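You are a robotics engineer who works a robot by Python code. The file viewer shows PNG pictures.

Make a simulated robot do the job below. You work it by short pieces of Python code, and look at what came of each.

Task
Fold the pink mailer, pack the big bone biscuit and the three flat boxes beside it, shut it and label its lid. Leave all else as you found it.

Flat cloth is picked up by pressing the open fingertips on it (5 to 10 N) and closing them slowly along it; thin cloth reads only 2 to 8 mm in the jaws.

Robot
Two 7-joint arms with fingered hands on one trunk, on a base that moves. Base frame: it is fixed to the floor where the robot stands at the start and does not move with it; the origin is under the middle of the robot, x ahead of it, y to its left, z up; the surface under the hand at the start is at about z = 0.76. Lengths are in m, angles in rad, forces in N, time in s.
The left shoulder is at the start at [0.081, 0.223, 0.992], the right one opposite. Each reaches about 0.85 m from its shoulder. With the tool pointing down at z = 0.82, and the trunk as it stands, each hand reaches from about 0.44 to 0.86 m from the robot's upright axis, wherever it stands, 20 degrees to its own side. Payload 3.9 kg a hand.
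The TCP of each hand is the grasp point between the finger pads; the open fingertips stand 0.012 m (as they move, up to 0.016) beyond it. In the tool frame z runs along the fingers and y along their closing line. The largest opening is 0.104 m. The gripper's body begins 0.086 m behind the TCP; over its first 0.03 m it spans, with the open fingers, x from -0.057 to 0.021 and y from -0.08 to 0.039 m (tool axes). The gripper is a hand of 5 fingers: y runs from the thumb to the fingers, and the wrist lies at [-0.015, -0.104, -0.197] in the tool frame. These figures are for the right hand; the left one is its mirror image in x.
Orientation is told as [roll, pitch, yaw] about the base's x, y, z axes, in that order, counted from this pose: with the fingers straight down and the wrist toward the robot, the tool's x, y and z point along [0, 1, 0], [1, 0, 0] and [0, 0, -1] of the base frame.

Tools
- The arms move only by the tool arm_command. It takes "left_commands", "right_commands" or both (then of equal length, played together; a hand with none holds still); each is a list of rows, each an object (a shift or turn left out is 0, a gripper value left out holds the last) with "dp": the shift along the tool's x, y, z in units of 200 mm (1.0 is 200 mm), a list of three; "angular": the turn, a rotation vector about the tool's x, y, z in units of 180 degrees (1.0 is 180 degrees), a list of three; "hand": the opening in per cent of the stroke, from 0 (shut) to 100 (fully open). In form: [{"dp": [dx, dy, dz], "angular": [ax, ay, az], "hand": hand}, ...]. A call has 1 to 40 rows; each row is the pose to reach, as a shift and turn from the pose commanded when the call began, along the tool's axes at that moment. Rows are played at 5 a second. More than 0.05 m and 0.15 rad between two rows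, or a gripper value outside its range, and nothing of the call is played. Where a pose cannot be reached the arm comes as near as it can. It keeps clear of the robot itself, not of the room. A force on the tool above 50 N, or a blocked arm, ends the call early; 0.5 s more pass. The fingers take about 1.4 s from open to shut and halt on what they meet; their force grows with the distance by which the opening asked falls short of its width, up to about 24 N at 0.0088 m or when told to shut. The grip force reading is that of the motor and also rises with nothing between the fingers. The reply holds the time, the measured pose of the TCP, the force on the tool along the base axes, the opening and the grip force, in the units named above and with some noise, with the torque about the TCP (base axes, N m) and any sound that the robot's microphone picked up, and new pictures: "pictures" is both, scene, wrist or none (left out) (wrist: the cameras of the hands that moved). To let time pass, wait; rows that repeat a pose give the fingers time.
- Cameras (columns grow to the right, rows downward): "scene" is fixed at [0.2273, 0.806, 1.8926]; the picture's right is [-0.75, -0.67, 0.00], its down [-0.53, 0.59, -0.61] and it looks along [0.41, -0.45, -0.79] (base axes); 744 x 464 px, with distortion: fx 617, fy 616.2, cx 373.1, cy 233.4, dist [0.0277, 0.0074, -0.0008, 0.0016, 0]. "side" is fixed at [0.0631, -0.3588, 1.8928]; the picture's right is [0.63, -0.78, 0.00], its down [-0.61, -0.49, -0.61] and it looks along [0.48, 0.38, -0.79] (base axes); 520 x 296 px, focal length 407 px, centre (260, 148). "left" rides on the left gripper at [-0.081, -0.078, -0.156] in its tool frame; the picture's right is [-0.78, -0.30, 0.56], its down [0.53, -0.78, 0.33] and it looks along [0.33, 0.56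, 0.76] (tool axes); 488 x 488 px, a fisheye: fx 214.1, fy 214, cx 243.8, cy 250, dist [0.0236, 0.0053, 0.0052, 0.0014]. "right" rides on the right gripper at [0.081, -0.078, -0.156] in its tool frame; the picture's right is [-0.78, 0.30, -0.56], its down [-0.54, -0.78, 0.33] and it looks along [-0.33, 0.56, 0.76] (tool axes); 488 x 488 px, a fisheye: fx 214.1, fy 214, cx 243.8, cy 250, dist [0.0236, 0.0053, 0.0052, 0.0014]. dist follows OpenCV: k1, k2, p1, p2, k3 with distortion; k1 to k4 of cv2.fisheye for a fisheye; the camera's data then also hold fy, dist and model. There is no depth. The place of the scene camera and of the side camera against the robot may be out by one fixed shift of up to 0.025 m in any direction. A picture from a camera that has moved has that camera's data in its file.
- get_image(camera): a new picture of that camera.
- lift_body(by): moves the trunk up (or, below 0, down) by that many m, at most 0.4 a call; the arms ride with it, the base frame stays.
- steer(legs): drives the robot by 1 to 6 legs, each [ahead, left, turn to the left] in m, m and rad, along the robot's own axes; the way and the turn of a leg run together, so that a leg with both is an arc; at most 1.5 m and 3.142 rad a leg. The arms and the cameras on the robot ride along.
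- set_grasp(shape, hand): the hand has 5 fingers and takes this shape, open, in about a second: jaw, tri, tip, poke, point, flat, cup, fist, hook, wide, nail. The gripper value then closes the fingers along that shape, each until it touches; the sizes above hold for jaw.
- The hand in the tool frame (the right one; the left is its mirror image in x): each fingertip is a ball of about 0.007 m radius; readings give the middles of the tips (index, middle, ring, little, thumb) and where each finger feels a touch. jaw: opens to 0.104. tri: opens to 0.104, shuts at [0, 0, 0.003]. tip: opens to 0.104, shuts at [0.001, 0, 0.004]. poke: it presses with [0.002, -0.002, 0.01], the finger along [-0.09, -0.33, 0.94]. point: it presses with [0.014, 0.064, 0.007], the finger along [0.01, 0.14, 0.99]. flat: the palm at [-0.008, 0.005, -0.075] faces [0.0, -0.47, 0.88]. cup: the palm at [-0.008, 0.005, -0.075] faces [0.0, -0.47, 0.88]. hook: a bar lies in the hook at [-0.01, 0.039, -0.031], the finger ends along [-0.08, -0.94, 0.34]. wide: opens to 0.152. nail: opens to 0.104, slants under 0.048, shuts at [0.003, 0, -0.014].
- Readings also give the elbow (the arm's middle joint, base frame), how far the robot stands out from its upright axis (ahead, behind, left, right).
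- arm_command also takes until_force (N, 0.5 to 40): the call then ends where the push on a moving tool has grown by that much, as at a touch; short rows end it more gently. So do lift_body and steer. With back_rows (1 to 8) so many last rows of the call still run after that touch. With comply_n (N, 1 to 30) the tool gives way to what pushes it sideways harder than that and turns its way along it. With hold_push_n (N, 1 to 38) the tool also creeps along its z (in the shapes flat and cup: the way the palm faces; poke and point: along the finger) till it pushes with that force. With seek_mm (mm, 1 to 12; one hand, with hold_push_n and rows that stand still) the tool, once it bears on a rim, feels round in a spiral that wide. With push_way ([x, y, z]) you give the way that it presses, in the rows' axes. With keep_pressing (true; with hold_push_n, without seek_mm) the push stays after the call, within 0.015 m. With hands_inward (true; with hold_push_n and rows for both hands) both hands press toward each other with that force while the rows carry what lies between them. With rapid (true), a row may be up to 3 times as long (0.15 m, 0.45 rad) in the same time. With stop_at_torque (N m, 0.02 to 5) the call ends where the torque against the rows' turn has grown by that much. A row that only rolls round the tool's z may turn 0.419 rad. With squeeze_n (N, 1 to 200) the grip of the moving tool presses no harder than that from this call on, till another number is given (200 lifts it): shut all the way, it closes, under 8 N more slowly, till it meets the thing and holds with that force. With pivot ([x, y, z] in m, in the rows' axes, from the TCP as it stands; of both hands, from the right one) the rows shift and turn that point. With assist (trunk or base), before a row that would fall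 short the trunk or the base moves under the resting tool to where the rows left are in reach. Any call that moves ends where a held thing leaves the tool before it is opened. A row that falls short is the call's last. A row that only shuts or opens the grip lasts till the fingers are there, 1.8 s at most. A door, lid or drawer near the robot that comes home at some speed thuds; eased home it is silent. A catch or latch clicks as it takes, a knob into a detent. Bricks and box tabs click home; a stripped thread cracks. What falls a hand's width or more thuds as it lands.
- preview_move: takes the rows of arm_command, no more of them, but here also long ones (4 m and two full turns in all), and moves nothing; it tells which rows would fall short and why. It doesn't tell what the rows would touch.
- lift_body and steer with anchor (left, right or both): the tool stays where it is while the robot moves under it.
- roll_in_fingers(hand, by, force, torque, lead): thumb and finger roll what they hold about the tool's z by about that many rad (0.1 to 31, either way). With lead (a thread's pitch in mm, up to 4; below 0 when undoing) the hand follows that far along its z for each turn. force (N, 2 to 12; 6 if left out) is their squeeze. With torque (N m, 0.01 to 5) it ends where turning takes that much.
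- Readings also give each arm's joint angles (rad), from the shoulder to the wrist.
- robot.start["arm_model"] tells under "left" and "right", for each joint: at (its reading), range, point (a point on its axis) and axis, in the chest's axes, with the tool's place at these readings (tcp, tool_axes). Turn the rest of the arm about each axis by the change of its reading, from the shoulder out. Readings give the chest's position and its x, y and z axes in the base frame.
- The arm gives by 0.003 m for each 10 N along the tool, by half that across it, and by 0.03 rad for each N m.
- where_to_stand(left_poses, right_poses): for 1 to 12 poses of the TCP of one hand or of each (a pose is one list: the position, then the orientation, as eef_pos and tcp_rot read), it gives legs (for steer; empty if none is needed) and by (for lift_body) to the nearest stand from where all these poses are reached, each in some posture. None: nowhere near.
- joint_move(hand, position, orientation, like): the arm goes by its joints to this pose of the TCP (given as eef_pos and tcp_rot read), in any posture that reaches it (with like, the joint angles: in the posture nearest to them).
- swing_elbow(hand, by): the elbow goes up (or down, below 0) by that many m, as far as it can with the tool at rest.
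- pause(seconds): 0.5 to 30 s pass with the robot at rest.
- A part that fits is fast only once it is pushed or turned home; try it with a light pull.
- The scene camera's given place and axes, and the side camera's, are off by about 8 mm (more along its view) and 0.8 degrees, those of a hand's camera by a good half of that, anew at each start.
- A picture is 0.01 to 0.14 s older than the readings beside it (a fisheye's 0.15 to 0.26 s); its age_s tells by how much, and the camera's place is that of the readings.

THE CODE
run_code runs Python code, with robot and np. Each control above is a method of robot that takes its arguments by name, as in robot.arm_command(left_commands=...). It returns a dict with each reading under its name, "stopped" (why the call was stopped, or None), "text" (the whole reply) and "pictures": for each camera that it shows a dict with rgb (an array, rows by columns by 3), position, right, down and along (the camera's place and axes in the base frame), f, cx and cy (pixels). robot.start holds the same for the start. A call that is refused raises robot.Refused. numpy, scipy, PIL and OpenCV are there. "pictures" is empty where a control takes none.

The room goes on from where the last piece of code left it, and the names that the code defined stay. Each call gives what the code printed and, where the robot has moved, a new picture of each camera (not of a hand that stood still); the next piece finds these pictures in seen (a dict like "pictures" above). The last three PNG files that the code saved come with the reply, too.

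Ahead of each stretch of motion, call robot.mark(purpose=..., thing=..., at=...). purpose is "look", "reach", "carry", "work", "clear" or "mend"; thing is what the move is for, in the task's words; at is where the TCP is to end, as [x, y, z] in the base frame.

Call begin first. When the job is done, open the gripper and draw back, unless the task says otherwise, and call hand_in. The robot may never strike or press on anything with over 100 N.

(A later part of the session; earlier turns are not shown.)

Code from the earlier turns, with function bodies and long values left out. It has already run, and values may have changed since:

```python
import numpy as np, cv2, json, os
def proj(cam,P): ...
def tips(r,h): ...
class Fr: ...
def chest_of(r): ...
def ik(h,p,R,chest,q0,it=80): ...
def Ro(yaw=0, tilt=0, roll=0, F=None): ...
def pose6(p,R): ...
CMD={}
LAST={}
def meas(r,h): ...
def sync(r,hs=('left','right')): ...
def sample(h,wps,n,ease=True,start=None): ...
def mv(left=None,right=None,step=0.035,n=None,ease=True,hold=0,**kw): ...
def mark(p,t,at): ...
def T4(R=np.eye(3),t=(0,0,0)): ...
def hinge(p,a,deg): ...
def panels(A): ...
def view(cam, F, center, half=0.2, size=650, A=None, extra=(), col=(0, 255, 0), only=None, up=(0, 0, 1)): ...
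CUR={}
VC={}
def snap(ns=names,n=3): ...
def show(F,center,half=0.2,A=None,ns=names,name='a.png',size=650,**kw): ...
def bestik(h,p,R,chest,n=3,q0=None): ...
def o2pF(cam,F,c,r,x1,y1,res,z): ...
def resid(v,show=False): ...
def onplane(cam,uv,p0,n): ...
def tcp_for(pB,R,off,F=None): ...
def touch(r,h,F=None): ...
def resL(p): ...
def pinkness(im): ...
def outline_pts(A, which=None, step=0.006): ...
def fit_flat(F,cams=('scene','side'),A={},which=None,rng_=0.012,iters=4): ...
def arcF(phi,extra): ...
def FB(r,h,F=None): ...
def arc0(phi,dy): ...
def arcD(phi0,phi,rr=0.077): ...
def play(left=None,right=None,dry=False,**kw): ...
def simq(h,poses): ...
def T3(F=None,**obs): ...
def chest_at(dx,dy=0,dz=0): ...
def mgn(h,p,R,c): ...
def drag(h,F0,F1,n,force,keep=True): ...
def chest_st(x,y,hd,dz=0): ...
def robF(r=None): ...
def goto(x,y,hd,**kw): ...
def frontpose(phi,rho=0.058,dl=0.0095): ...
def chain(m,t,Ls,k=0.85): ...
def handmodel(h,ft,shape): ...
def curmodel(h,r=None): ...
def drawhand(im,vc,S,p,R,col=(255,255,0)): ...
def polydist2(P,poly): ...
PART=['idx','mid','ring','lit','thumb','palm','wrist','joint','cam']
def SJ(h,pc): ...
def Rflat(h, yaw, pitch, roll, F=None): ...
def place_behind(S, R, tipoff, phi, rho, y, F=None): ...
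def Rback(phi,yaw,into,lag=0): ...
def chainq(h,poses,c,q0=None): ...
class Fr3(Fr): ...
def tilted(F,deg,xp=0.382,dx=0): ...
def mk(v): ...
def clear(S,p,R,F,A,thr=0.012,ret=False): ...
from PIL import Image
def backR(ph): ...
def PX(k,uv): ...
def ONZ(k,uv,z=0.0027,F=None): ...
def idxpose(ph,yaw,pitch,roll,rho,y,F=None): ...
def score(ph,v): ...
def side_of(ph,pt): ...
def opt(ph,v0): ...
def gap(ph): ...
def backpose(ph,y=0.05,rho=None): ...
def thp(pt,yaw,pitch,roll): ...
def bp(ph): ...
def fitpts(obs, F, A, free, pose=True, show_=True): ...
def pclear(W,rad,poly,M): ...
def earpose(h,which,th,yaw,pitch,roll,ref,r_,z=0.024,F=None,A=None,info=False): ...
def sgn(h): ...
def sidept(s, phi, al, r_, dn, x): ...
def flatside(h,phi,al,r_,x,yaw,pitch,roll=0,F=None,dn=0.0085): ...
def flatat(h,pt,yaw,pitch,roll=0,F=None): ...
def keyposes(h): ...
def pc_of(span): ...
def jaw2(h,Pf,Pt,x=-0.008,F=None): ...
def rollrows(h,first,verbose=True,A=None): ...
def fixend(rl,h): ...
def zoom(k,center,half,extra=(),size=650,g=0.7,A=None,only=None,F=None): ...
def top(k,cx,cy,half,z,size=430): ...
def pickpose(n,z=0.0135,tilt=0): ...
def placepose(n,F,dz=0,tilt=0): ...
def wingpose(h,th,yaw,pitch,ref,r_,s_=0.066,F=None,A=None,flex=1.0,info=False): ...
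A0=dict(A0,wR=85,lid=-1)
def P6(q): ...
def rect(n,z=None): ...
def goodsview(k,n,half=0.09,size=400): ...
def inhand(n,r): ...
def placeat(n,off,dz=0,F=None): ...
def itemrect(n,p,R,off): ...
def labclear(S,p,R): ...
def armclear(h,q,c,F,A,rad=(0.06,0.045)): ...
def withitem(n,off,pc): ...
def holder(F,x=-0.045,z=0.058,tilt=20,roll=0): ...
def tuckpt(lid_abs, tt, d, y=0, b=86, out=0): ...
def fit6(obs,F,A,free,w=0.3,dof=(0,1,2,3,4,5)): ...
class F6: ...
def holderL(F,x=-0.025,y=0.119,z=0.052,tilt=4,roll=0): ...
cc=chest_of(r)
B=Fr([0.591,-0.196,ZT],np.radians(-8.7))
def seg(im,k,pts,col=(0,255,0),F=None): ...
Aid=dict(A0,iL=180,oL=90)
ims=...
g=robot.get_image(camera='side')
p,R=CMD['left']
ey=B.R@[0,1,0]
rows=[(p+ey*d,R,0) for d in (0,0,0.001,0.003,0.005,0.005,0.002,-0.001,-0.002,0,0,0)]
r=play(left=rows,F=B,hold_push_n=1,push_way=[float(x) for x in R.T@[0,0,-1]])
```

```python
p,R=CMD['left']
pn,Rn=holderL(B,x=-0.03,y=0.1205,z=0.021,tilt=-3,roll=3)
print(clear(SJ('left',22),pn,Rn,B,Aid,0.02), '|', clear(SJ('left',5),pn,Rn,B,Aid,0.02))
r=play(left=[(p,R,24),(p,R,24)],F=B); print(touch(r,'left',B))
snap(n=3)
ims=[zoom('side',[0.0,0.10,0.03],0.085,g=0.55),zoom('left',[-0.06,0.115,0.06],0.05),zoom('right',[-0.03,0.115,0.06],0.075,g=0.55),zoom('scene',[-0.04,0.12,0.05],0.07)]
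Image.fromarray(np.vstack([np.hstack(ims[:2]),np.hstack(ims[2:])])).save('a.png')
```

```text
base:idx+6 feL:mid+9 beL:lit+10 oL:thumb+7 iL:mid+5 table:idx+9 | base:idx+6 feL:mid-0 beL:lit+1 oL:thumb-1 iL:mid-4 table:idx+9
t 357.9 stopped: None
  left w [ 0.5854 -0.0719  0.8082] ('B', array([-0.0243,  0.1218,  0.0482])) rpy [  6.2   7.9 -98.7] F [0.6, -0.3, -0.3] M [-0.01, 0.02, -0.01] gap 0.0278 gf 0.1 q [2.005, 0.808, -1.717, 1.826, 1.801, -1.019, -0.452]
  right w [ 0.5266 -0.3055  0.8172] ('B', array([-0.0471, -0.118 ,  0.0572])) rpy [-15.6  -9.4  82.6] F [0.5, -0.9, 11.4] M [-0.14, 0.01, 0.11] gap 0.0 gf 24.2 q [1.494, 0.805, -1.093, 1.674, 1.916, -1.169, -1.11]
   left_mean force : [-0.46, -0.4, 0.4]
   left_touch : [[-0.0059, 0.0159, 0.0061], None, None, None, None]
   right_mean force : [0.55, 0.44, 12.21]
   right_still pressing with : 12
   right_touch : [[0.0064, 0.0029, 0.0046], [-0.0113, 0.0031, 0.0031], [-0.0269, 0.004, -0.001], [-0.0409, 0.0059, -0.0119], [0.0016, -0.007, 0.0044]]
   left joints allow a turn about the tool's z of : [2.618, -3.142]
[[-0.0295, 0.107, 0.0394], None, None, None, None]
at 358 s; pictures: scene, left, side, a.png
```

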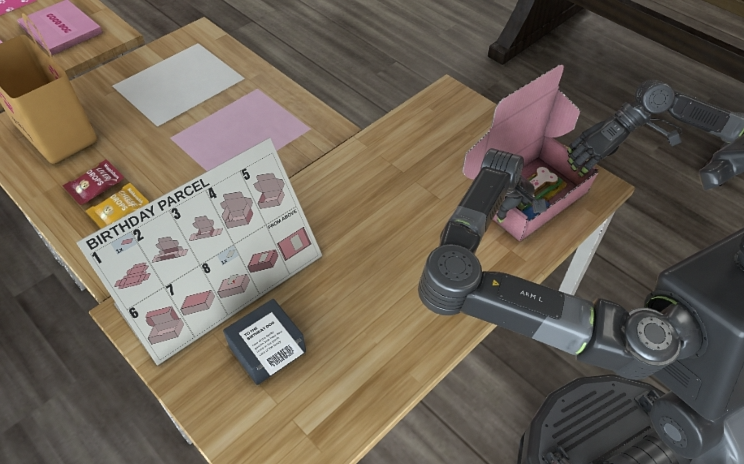

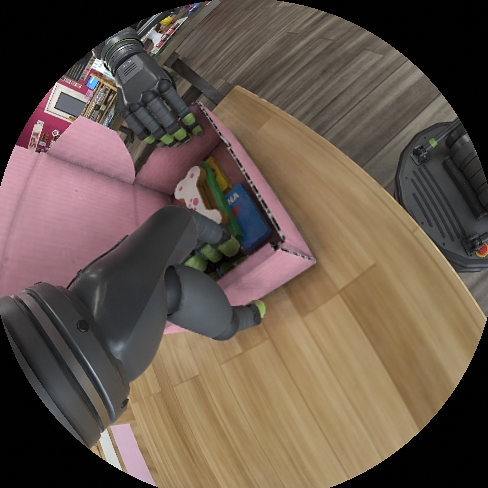

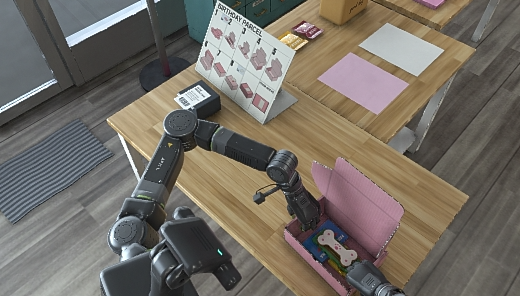

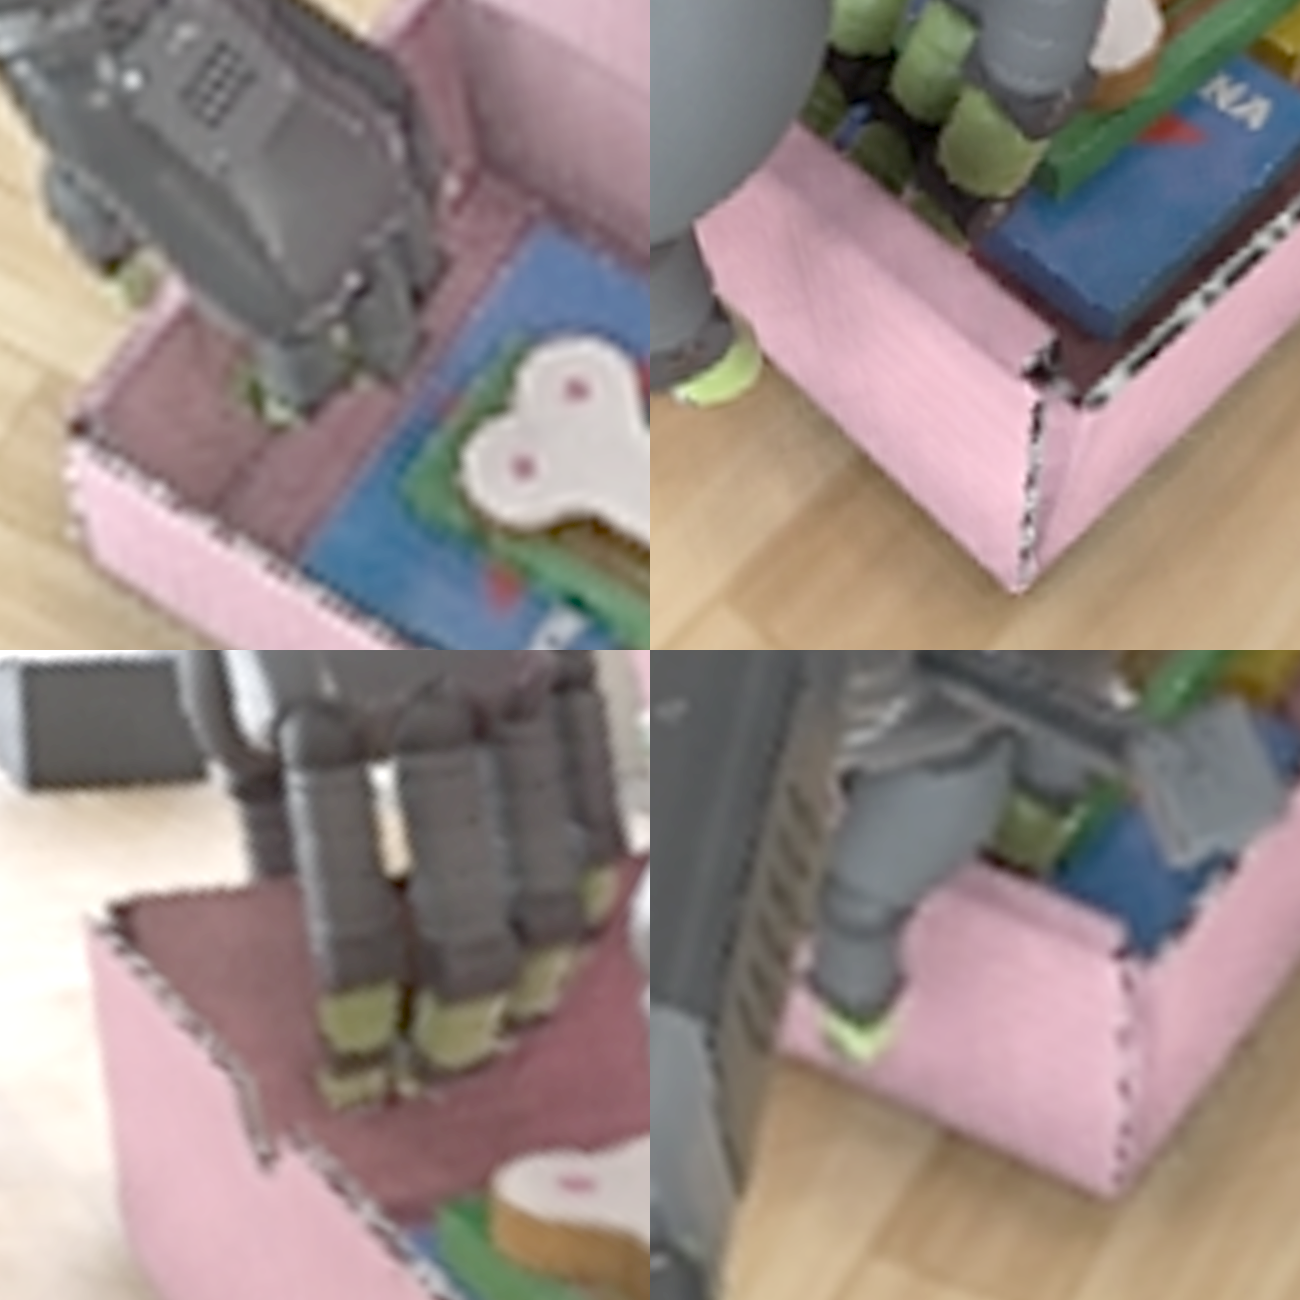

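```python
def hh(Sa,pa,Ra,Sb,pb,Rb):
    Wa=Sa[:,:3]@Ra.T+pa; Wb=Sb[:,:3]@Rb.T+pb
    D=np.linalg.norm(Wa[:,None]-Wb[None],axis=2)-Sa[:,3,None]-Sb[None,:,3]; i,j=np.unravel_index(D.argmin(),D.shape)
    return '%s-%s %+.0f'%(PART[int(Sa[i,4])],PART[int(Sb[j,4])],D[i,j]*1000)
pn,Rn=holderL(B,x=0.0,y=0.1205,z=0.043,tilt=6,roll=0)
print('L',clear(SJ('left',5),pn,Rn,B,Aid,0.03),mgn('left',pn,Rn,cc))
def gtip(pc): return np.interp(pc,[0,25,50,100],[0.007,0.020,0.033,0.059])
def pressR(x,y,z,yaw,tilt,pc=55,roll=0):
    R=Ro(yaw,tilt,roll,B); return tcp_for(np.array([x,y,z]),R,np.array([0.006,gtip(pc),0.0036]),B),R
for yaw,tilt,pc,roll in ((10,25,55,0),(25,20,55,0),(25,25,55,-10),(40,20,55,0),(20,15,40,0),(25,25,55,10)):
    p,R=pressR(-0.055,0.1165,0.089,yaw,tilt,pc,roll)
    print(yaw,tilt,pc,roll,B.l(p).round(3),clear(SJ('right',pc),p,R,B,Aid,0.02),'|',hh(SJ('right',pc),p,R,SJ('left',5),pn,Rn),mgn('right',p,R,cc))
```

```text
L base:thumb+28 b:lit+26 lid:palm+21 feL:idx+1 beL:lit-1 wL:palm+21 oL:thumb-2 iL:lit-5 0.72/0.89
10 25 55 0 [-0.087  0.105  0.077] feL:idx+4 oL:idx+3 iL:idx+1 | mid-palm +22 0.33/0.96
25 20 55 0 [-0.084  0.096  0.08 ] feL:idx+4 oL:idx+3 iL:idx+1 | mid-palm +15 0.34/0.92
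25 25 55 -10 [-0.082  0.095  0.078] f:thumb+17 feL:idx+4 oL:idx+3 iL:idx+1 | mid-palm +18 0.31/0.91
40 20 55 0 [-0.078  0.09   0.08 ] f:thumb+10 feL:idx+4 oL:idx+3 iL:idx+1 | ring-idx +9 0.40/0.88
20 15 40 0 [-0.079  0.101  0.085] f:thumb+10 feL:idx+4 oL:idx+3 iL:idx+1 | mid-palm +9 0.42/0.97
25 25 55 10 [-0.084  0.099  0.076] feL:idx+4 oL:idx+3 iL:idx+1 | mid-idx +18 0.30/0.85
at 358 s; pictures: none, as the robot has not moved
```

```python
mark('mend','left wall of the pink mailer',pn)
rows=sample('left',[(pn,Rn,None)],4); rows=[(p,R,22) for p,R,h in rows]+[(pn,Rn,0)]
r=play(left=rows,F=B,squeeze_n=9); print(touch(r,'left',B))
sync(r,('right',)); p,R=CMD['right']
r=play(right=[(p+[0,0,0.004],R,50),(p+[0,0,0.007],R,50),(p+[0,0,0.012],R,50)],F=B); print(touch(r,'left',B),touch(r,'right',B)); print(B.l(p))
```

```text
t 361.0 stopped: None
  left w [ 0.6087 -0.0748  0.8027] ('B', array([-0.0008,  0.1225,  0.0427])) rpy [  0.3  -5.7 -99.2] F [0.2, 3.8, -0.6] M [-0.01, -0.01, -0.06] gap 0.015 gf 8.9 q [1.836, 0.867, -1.59, 1.67, 2.044, -0.956, -0.737]
  right w [ 0.5265 -0.3055  0.8171] ('B', array([-0.0472, -0.118 ,  0.0571])) rpy [-15.5  -9.2  82.3] F [-0.5, -1.2, 11.7] M [-0.1, -0.04, 0.08] gap 0.0 gf 23.9 q [1.492, 0.806, -1.093, 1.676, 1.916, -1.171, -1.11]
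   left_touch : [[-0.0056, 0.0067, 0.0023], None, [0.028, 0.0075, -0.0007], [0.0425, 0.0085, -0.0127], [0.0003, -0.0015, 0.0022]]
   right_still pressing with : 12
   right_touch : [[0.0059, 0.0028, 0.0038], [-0.0115, 0.003, 0.0029], [-0.0262, 0.0038, -0.0009], [-0.0407, 0.0062, -0.0118], [-0.0006, -0.0071, 0.0042]]
   left joints allow a turn about the tool's z of : [2.443, -3.316]
[[-0.0065, 0.1156, 0.041], None, [0.0271, 0.1149, 0.0443], [0.0415, 0.1149, 0.0564], [-0.0005, 0.1238, 0.0404]]
t 362.3 stopped: None
  left w [ 0.6089 -0.0769  0.8027] ('B', array([-0.0003,  0.1204,  0.0427])) rpy [  0.3  -5.8 -99.2] F [-0.9, -0.1, -0.6] M [0.05, -0.04, -0.11] gap 0.0144 gf 9.1 q [1.84, 0.867, -1.59, 1.676, 2.044, -0.955, -0.735]
  right w [ 0.5247 -0.3076  0.8204] ('B', array([-0.0487, -0.1203,  0.0604])) rpy [-15.   -9.3  82.2] F [-0.4, 0.5, -0.6] M [0.01, -0.03, 0.0] gap 0.0395 gf 0.1 q [1.501, 0.806, -1.087, 1.677, 1.922, -1.183, -1.098]
   left_touch : [[-0.0065, 0.0072, 0.0021], None, [0.027, 0.0082, 0.0003], [0.0428, 0.0099, -0.0129], [0.0, -0.0019, 0.0027]]
   right joints allow a turn about the tool's z of : [3.491, -2.269]
[[-0.0069, 0.1131, 0.0413], None, [0.0266, 0.112, 0.0434], [0.0423, 0.1115, 0.0567], [-0.0003, 0.1221, 0.0398]] None
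[-0.0472 -0.118   0.0571]
at 362 s; pictures: scene, right, left, side
```

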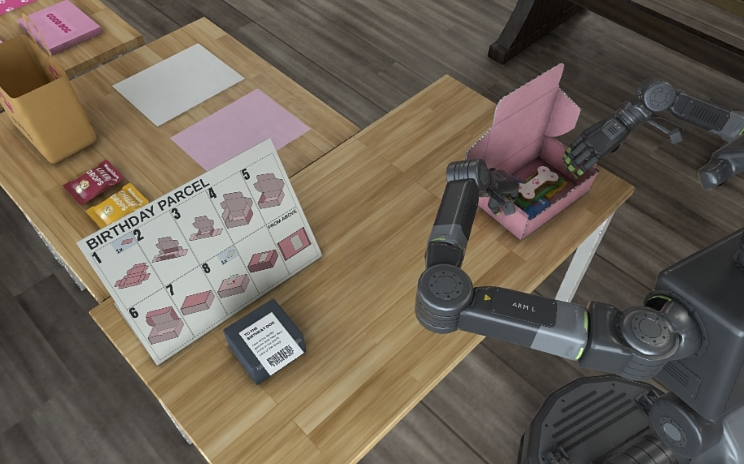

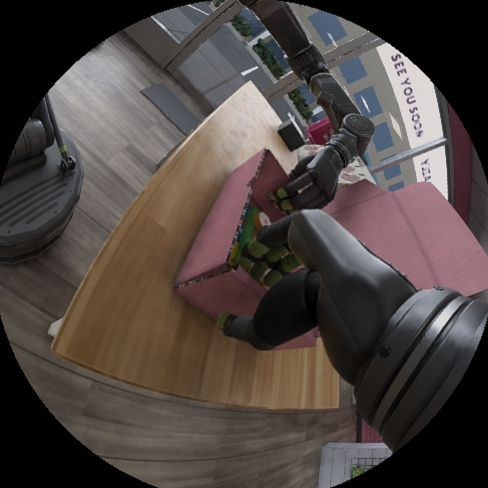

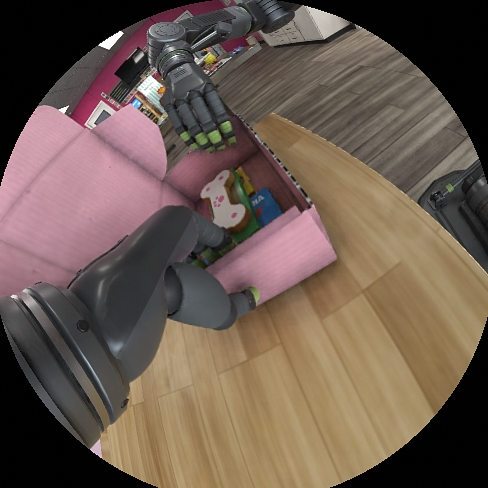

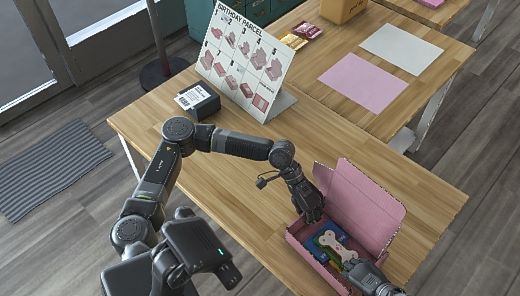

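```python
B=Fr(B.w([0,-0.0025,0]),B.yaw); sync(r,('right',)); pa,Ra=CMD['right']
pt,Rt_=pressR(-0.056,0.1165,0.098,15,25,50)
ws=[(pa+Ra@[0,0,-0.05],Ra,None),(B.w([-0.07,-0.02,0.125]),Ro(52,18,0,B),None),(pt+[0,0,0.022],Rt_,None),(pt,Rt_,None)]
rr=sample('right',ws,14); pL,RL=meas(r,'left')
for p,R,h in rr: print(B.l(p).round(3),clear(SJ('right',50),p,R,B,Aid,0.02),'|',hh(SJ('right',50),p,R,SJ('left',5),pL,RL))
d=play(right=rr,dry=True)
```

```text
[-0.056 -0.123  0.087] f:idx+16 iR:idx+19 | mid-mid +162
[-0.062 -0.126  0.11 ]  | mid-mid +171
[-0.062 -0.117  0.115]  | mid-mid +166
[-0.063 -0.099  0.119]  | mid-mid +153
[-0.065 -0.076  0.122]  | mid-idx +134
[-0.067 -0.051  0.124]  | mid-idx +114
[-0.069 -0.027  0.125]  | mid-idx +96
[-0.072 -0.004  0.125]  | idx-idx +78
[-0.075  0.025  0.124]  | idx-palm +57
[-0.079  0.055  0.122]  | mid-palm +37
[-0.082  0.081  0.119]  | mid-palm +23
[-0.084  0.099  0.114]  | mid-palm +18
[-0.085  0.103  0.106]  | mid-palm +16
[-0.085  0.103  0.087] f:thumb+20 feL:idx+13 oL:idx+11 iL:idx+10 | mid-palm +18
PREVIEW 14 rows: every row is in reach
right fingertips at the last pose, as now bent (base frame): [[0.553, -0.073, 0.857], [0.555, -0.09, 0.857], [0.555, -0.106, 0.861], [0.554, -0.122, 0.873], [0.494, -0.086, 0.83]]
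at 362 s; pictures: scene, side
```

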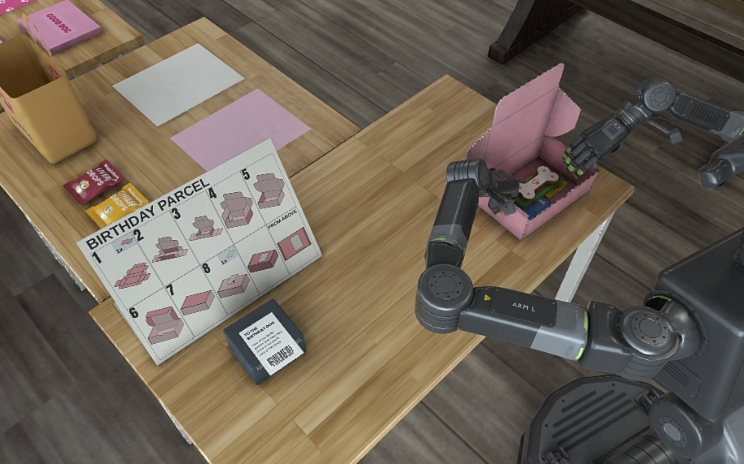

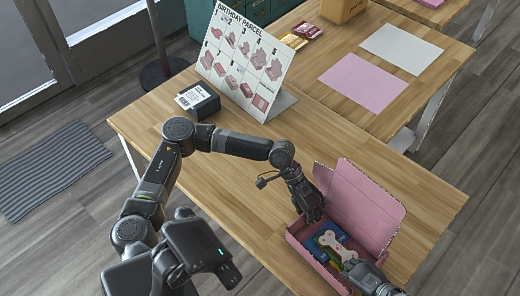

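```python
mark('mend','left wall of the pink mailer',pt)
r=play(right=rr,F=B); tp=B.l(tips(r,'right')); print(tp.round(4)); print(touch(r,'left',B))
snap(n=3)
ims=[zoom(k,[-0.055,0.115,0.085],hf,extra=[tp[0],[-0.056,0.1165,0.081]]) for k,hf in (('scene',0.06),('side',0.07),('left',0.04),('right',0.04))]
Image.fromarray(np.vstack([np.hstack(ims[:2]),np.hstack(ims[2:])])).save('a.png')
```

```text
t 365.7 stopped: None
  left w [ 0.609  -0.0765  0.8024] ('B', array([-0.0003,  0.1233,  0.0424])) rpy [  0.3  -5.9 -99.2] F [-0.2, -0.1, -0.7] M [0.06, 0.04, -0.08] gap 0.0128 gf 9.5 q [1.841, 0.867, -1.588, 1.677, 2.044, -0.956, -0.731]
  right w [ 0.5244 -0.0824  0.8476] ('B', array([-0.083 ,  0.1047,  0.0876])) rpy [  0.  -25.4   6.3] F [0.7, 0.9, -0.7] M [-0.01, 0.01, 0.01] gap 0.0519 gf 0.1 q [1.607, 0.232, -1.415, 2.206, 0.374, -1.595, 1.349]
   left_touch : [[-0.0058, 0.008, 0.0016], [0.0108, 0.0084, 0.0023], [0.0288, 0.0074, 0.0001], [0.0434, 0.0099, -0.0123], [-0.0002, -0.001, 0.0031]]
   right joints allow a turn about the tool's z of : [0.524, -4.363]
[[-0.0543  0.1184  0.0984]
 [-0.0498  0.1018  0.0976]
 [-0.0453  0.0873  0.102 ]
 [-0.0459  0.0713  0.1135]
 [-0.1113  0.0975  0.07  ]]
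[[-0.0062, 0.1153, 0.0416], [0.0104, 0.1147, 0.041], [0.0284, 0.1157, 0.0432], [0.043, 0.1144, 0.0559], [-0.0005, 0.124, 0.0392]]
at 366 s; pictures: scene, right, side, a.png
```

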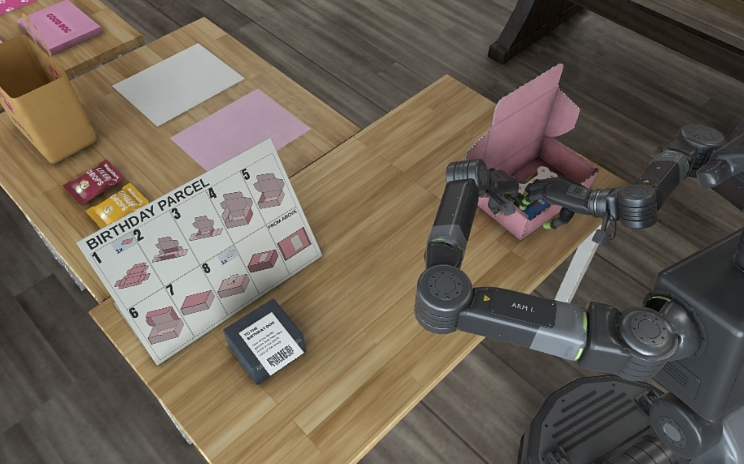

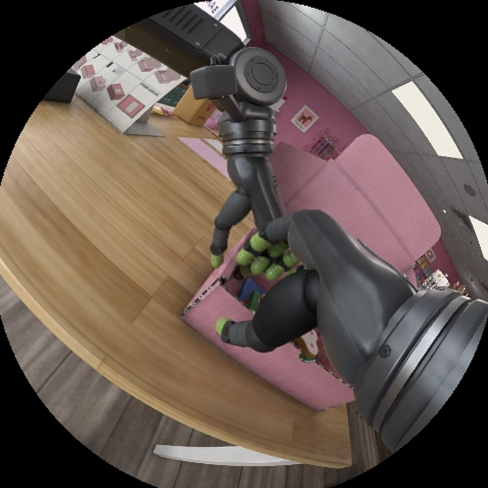

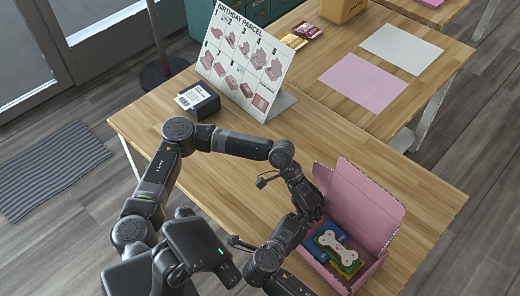

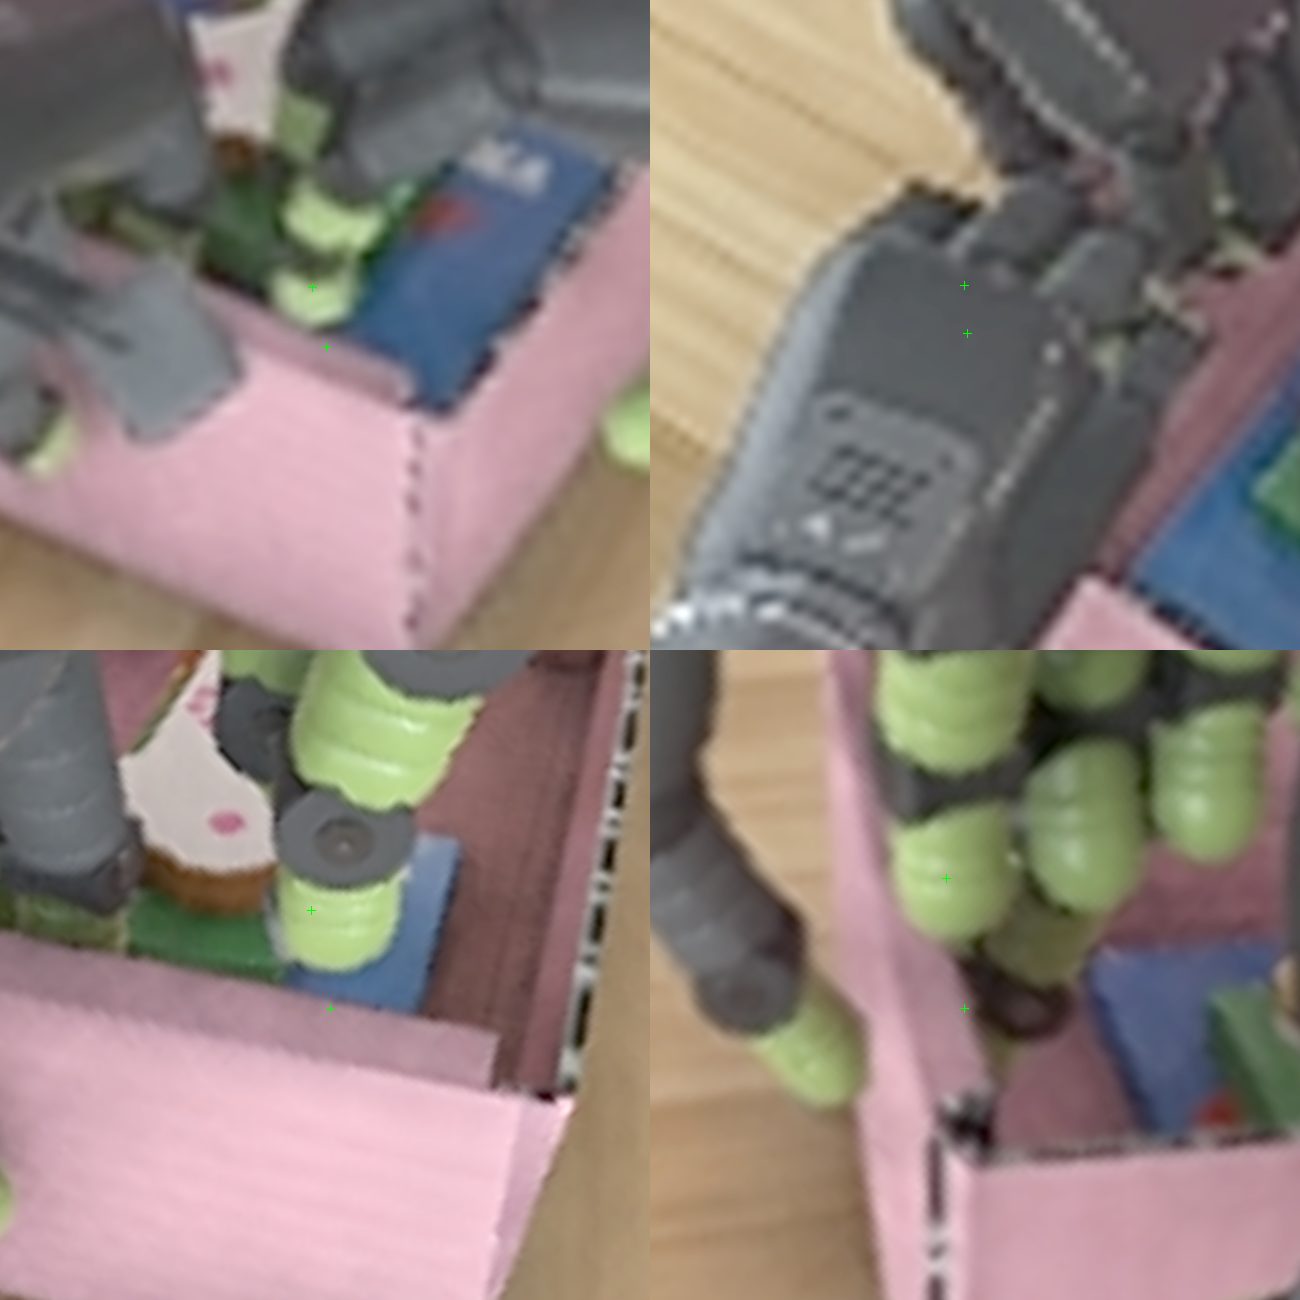

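```python
p,R=CMD['right']
r=play(right=[(p+[0,0,-d],R,None) for d in (0.005,0.009,0.012,0.015,0.018,0.021,0.024)],F=B,until_force=16)
print(B.l(tips(r,'right')).round(4)[0],touch(r,'right',B),touch(r,'left',B))
```

```text
t 367.8 stopped: stopped in row 7 (right hand): the force on the tool changed by as much as was asked; the commanded pose now lies on the row's line, as far along as the tool got
  left w [ 0.6098 -0.0762  0.8019] ('B', array([0.0005, 0.1238, 0.0419])) rpy [  0.   -5.7 -99.1] F [-1.2, 1.4, -0.3] M [0.04, 0.0, -0.08] gap 0.0127 gf 9.5 q [1.838, 0.864, -1.59, 1.67, 2.046, -0.958, -0.731]
  right w [ 0.524  -0.082   0.8365] ('B', array([-0.0835,  0.1051,  0.0765])) rpy [  0.2 -26.4   6.2] F [0.8, -0.4, 3.1] M [0.03, -0.14, -0.02] gap 0.0522 gf 0.1 q [1.573, 0.239, -1.442, 2.208, 0.312, -1.578, 1.354]
   left_touch : [[-0.0056, 0.0081, 0.0021], [0.0112, 0.0078, 0.0023], [0.028, 0.0074, 0.0001], [0.0429, 0.0097, -0.0129], [-0.0001, -0.0025, 0.0029]]
   right_touch : [[0.0036, 0.0345, 0.0108], None, None, None, None]
   right joints allow a turn about the tool's z of : [0.524, -4.363]
   heard : click, click
   stopped in row 7 (right hand) : the force on the tool changed by as much as was asked; the commanded pose now lies on the row's line, as far along as the tool got
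[-0.0549  0.1187  0.0878] [[-0.0499, 0.1178, 0.0821], None, None, None, None] [[-0.0052, 0.1155, 0.0406], [0.0116, 0.1157, 0.0404], [0.0284, 0.1162, 0.0425], [0.0433, 0.1151, 0.0557], [0.0004, 0.126, 0.0388]]
at 368 s; pictures: scene, right, side
```

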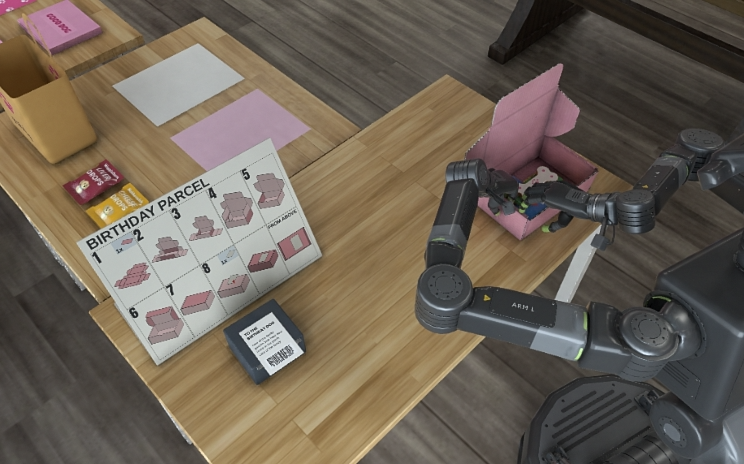

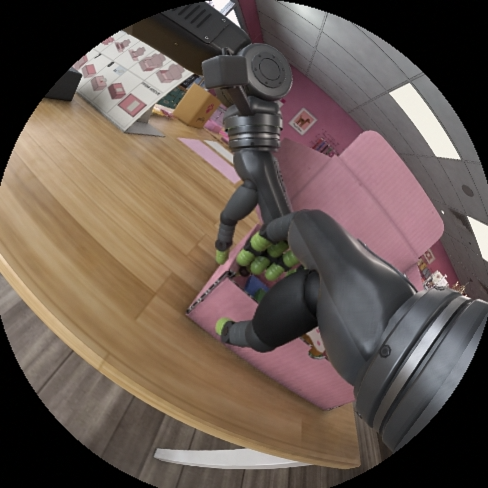

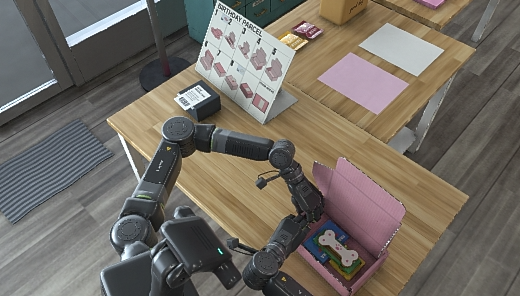

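```python
A0.update(iL=180,oL=90)
snap(n=3); show(B,[0.04,0.0,0.17],0.2,A=A0,only=['base','f','b','lid','t','wL','wR'])
cc=chest_of(LAST['r']); pL,RL=meas(LAST['r'],'left')
def tuckpose(la,tt,tilt,d=0.038,y=0.0,b=90):
    R=Ro(0,tilt,0,B); return B.w(tuckpt(la,tt,d,y,b))-R@[0,0,0.003],R
for la,tt,tl in ((89,0,14),(91,5,35),(93,20,52),(93,40,66),(92,60,74),(91,80,79),(90,98,82)):
    p,R=tuckpose(la,tt,tl); An=dict(A0,lid=la-90,t=tt)
    print(tt,B.l(p).round(3),clear(SJ('right',3),p,R,B,An,0.03),'|',hh(SJ('right',3),p,R,SJ('left',5),pL,RL),mgn('right',p,R,cc))
```

```text
0 [0.081 0.    0.274] lid:thumb+27 t:lit-5 | thumb-palm +163 0.58/1.09
5 [0.07  0.    0.273] lid:thumb+25 t:lit-9 | cam-joint +159 0.58/1.03
20 [0.053 0.    0.27 ] lid:thumb+25 t:lit-9 | cam-cam +138 0.55/0.94
40 [ 0.042 -0.     0.262] lid:thumb+26 t:lit-7 | cam-cam +118 0.46/0.87
60 [ 0.037 -0.     0.251] lid:thumb+27 t:lit-4 | cam-cam +110 0.46/0.83
80 [ 0.035 -0.     0.239] lid:mid+29 t:mid-0 | cam-cam +109 0.49/0.81
98 [ 0.038 -0.     0.228] lid:mid+27 t:mid-1 | cam-palm +104 0.53/0.79
at 368 s; pictures: a.png
```

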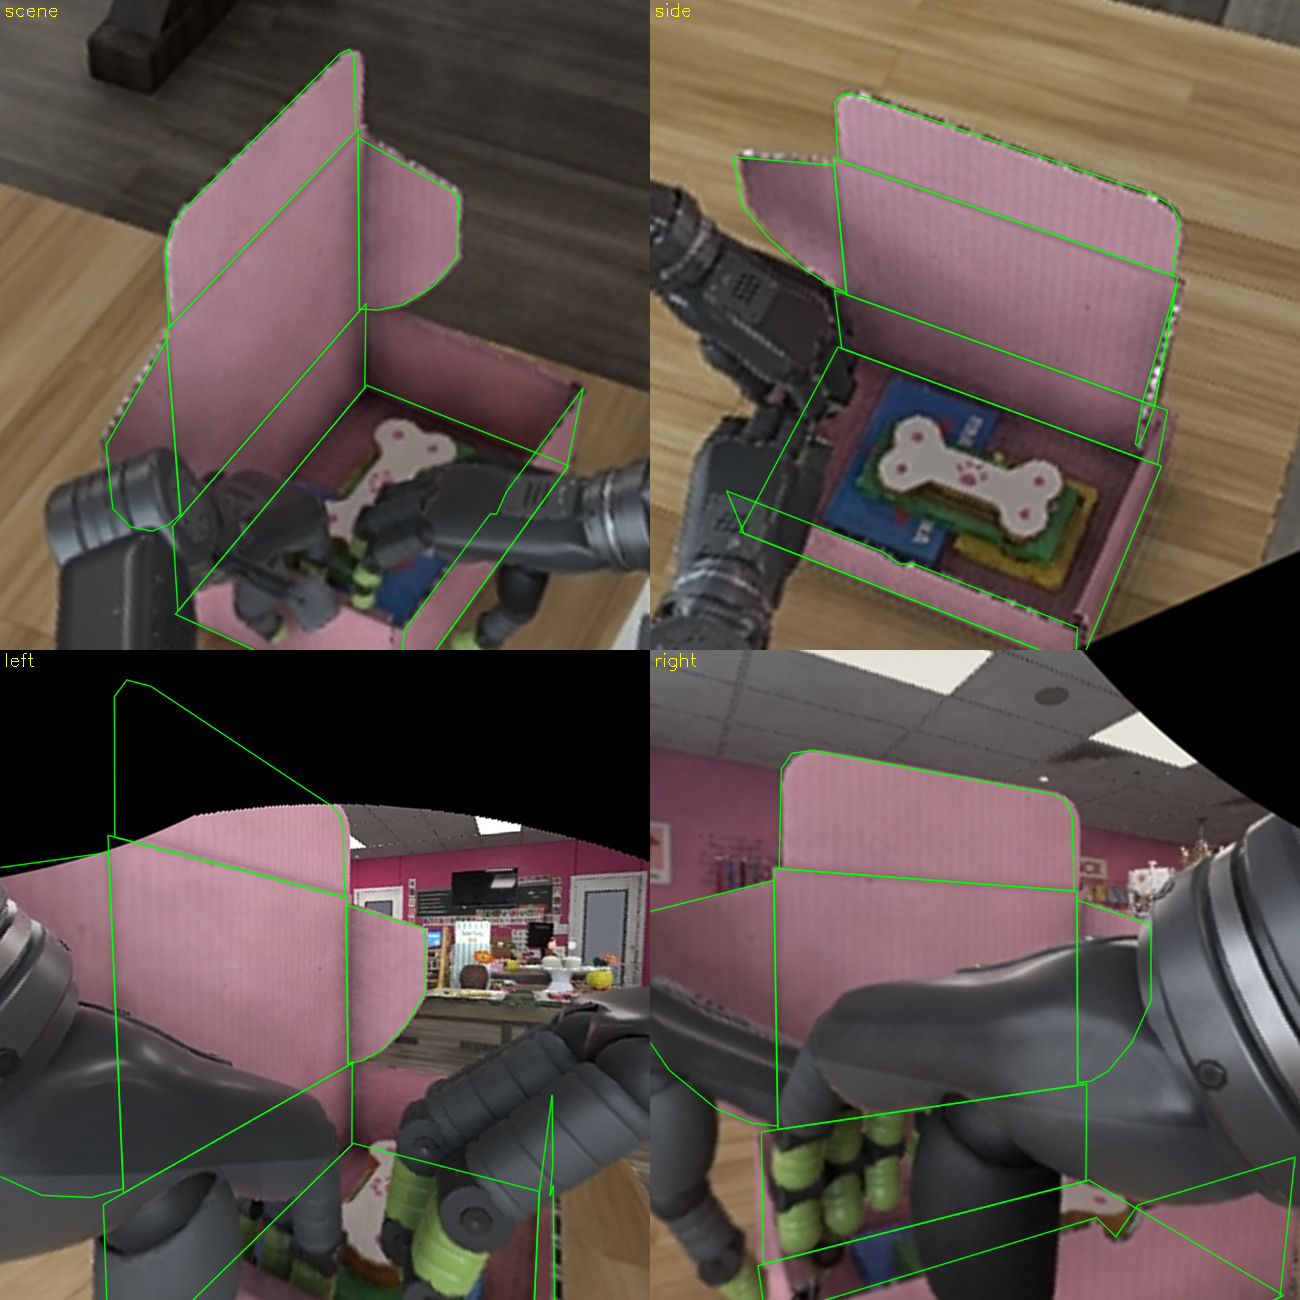

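```python
pa,Ra=CMD['right']; pg,Rg=tuckpose(89,0,15)
ws=[(pa+[0,0,0.045],Ra,None),(B.w([-0.04,0.03,0.26]),Ro(6,22,0,B),None),(B.w([0.03,0.002,0.33]),Ro(0,17,0,B),None),(pg+B.R@[-0.006,0,0.047],Rg,None),(pg,Rg,None)]
ra=sample('right',ws,12)
for p,R,h in ra: print(B.l(p).round(3),clear(SJ('right',50),p,R,B,A0,0.025),'|',hh(SJ('right',50),p,R,SJ('left',5),pL,RL))
SCH=((91,5,35),(93,20,52),(93,40,66),(92,60,74),(91,80,79),(90,97,82))
wf=[(*tuckpose(la,tt,tl),None) for la,tt,tl in SCH]
rf=sample('right',wf,16,start=(pg,Rg))
d=play(right=ra+rf,dry=True)
q=np.array(LAST['r']['right_joint angles'])
for p,R,h in ra+rf: q,ep,er,pts=ik('right',p,R,cc,q,it=20)
print(q.round(2),armclear('right',q,cc,B,A0))
```

```text
[-0.083  0.105  0.099] f:thumb+17 oL:idx+23 iL:idx+22 | mid-palm +16
[-0.083  0.104  0.135]  | mid-palm +27
[-0.077  0.091  0.168]  | idx-palm +44
[-0.067  0.071  0.2  ]  | idx-palm +73
[-0.054  0.048  0.231]  | idx-palm +106
[-0.04  0.03  0.26]  | thumb-palm +138
[-0.021  0.017  0.292]  | thumb-palm +164
[0.006 0.007 0.321]  | thumb-palm +189
[0.038 0.001 0.33 ] t:mid+23 | thumb-joint +197
[0.075 0.    0.321] t:mid+25 | thumb-palm +194
[ 0.08  -0.     0.296] t:lit+21 | thumb-palm +173
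[0.081 0.    0.274] t:lit+16 | thumb-palm +156
PREVIEW 28 rows: every row is in reach
right fingertips at the last pose, as now bent (base frame): [[0.64, -0.199, 1.018], [0.638, -0.216, 1.018], [0.632, -0.231, 1.02], [0.618, -0.244, 1.024], [0.628, -0.204, 0.952]]
[ 1.5   0.42 -1.47  1.99 -0.79 -1.33  1.61] f 0.068 elbow [ 0.29 -0.46  0.89]
at 368 s; pictures: scene, side
```

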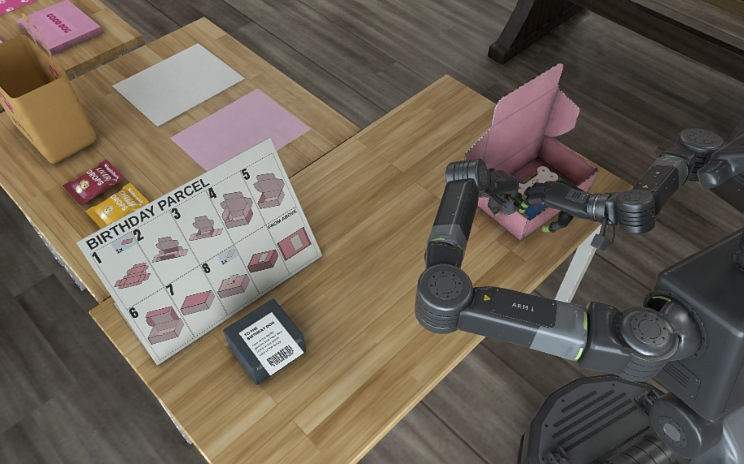

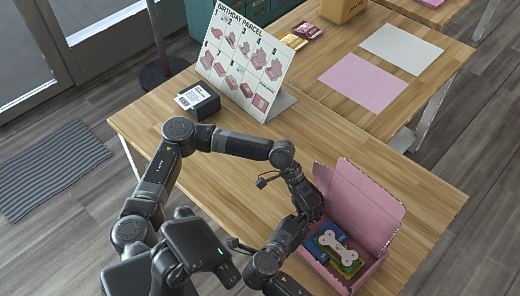

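```python
REF_L=CUR['right']; Image.fromarray(zoom('right',[-0.075,0.118,0.078],0.02)).save('a.png')
mark('reach','tuck flap of the pink mailer',pg)
r=play(left=[(*CMD['left'],0)]*len(ra),right=ra,F=B,squeeze_n=20); print(B.l(tips(r,'right')).round(4))
```

```text
t 371.3 stopped: None
  left w [ 0.61   -0.0762  0.8018] ('B', array([0.0007, 0.1238, 0.0418])) rpy [  0.   -5.7 -99.1] F [-0.2, -0.2, -0.6] M [0.06, 0.04, -0.13] gap 0.0107 gf 20.3 q [1.838, 0.864, -1.59, 1.672, 2.044, -0.958, -0.731]
  right w [ 0.6724 -0.2092  1.0311] ('B', array([0.0825, 0.0018, 0.2711])) rpy [ -0.7 -14.   -8.4] F [0.0, 0.4, -0.4] M [-0.02, -0.03, 0.04] gap 0.0522 gf 0.0 q [1.995, 0.171, -1.126, 1.372, 0.901, -1.545, 0.869]
   left_touch : [[-0.007, 0.009, 0.0022], [0.0106, 0.0079, 0.0018], [0.0286, 0.0079, -0.0002], [0.042, 0.0093, -0.0132], [-0.0003, -0.0008, 0.0023]]
   left joints allow a turn about the tool's z of : [2.443, -3.316]
   right joints allow a turn about the tool's z of : [1.396, -1.571]
[[ 0.1153  0.0077  0.2754]
 [ 0.1152 -0.0095  0.2749]
 [ 0.1166 -0.0247  0.2792]
 [ 0.1143 -0.0398  0.2916]
 [ 0.0504  0.0019  0.2596]]
at 371 s; pictures: scene, right, side, a.png
```

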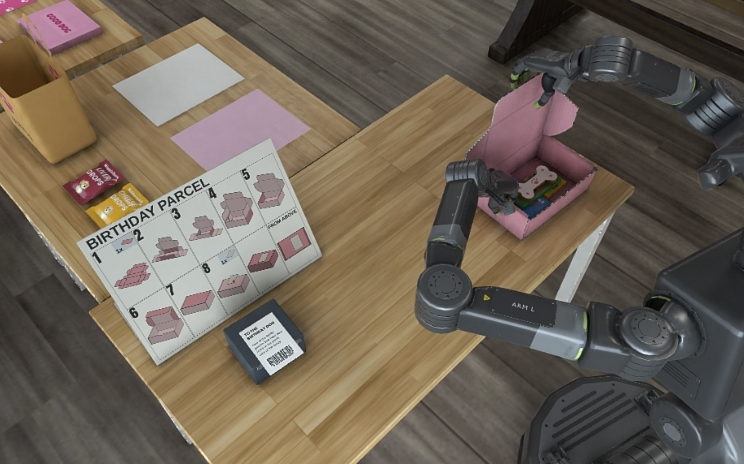

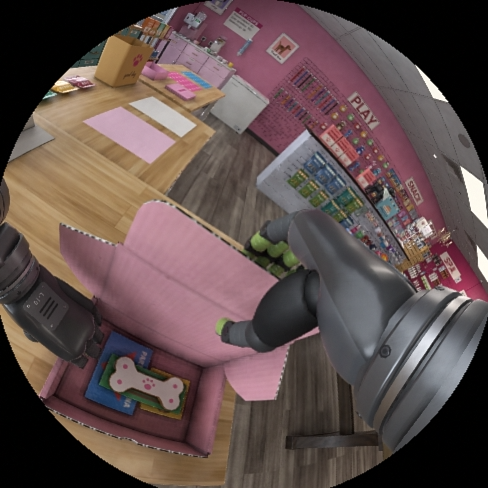

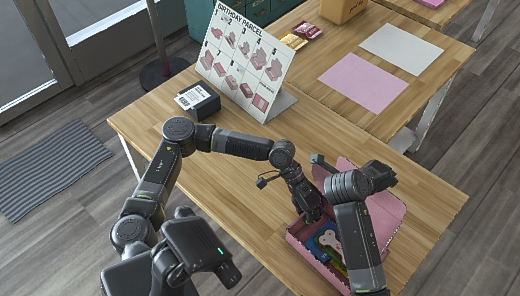

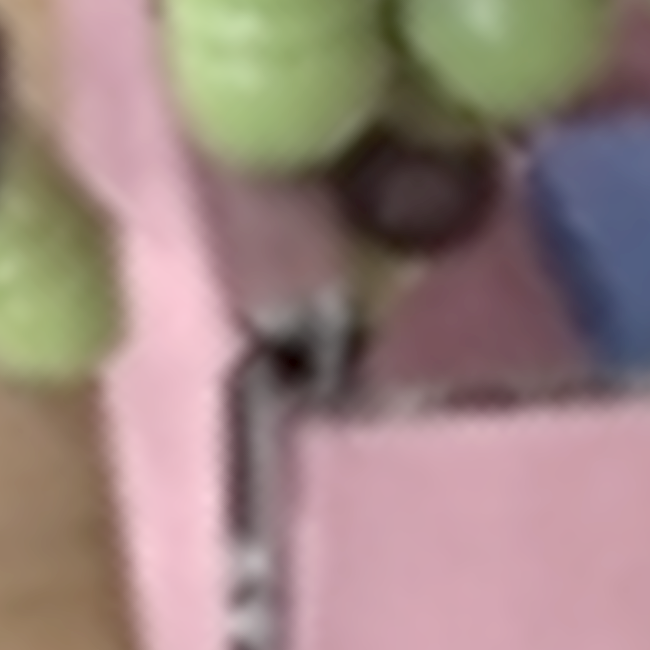

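```python
p,R=CMD['right']; print(B.l(p))
r=play(right=[(p,R,0)],F=B,squeeze_n=200); print(touch(r,'right',B))
```

```text
[0.0825 0.0018 0.2711]
t 373.9 stopped: None
  left w [ 0.61   -0.0764  0.8019] ('B', array([0.0007, 0.1236, 0.0419])) rpy [  0.   -5.7 -99.1] F [-0.5, 0.4, -0.1] M [0.07, 0.01, -0.17] gap 0.0105 gf 19.7 q [1.838, 0.864, -1.59, 1.672, 2.044, -0.958, -0.731]
  right w [ 0.6723 -0.2091  1.0312] ('B', array([0.0823, 0.0018, 0.2712])) rpy [ -0.7 -13.9  -8.3] F [0.2, 0.0, 0.6] M [-0.02, 0.04, 0.12] gap 0.0003 gf 24.3 q [1.995, 0.171, -1.124, 1.372, 0.902, -1.545, 0.867]
   left_mean force : [-0.4, 0.32, -0.04]
   left_touch : [[-0.0068, 0.0092, 0.0021], [0.0099, 0.0082, 0.0019], [0.0283, 0.008, 0.0], [0.0433, 0.0086, -0.0125], [-0.0016, -0.0007, 0.0033]]
   right_mean force : [-0.08, -0.05, 0.12]
   right_touch : [[0.0062, -0.0009, 0.0027], [-0.0108, 0.0001, 0.0024], [-0.0286, 0.0003, -0.0007], [-0.0428, 0.0028, -0.0134], [-0.0004, -0.0038, 0.0049]]
   right joints allow a turn about the tool's z of : [1.396, -1.571]
[[0.0821, 0.008, 0.2683], [0.0831, -0.009, 0.269], [0.0826, -0.0267, 0.2723], [0.082, -0.0408, 0.2854], [0.0798, 0.0014, 0.2655]]
at 374 s; pictures: scene, right, side
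```

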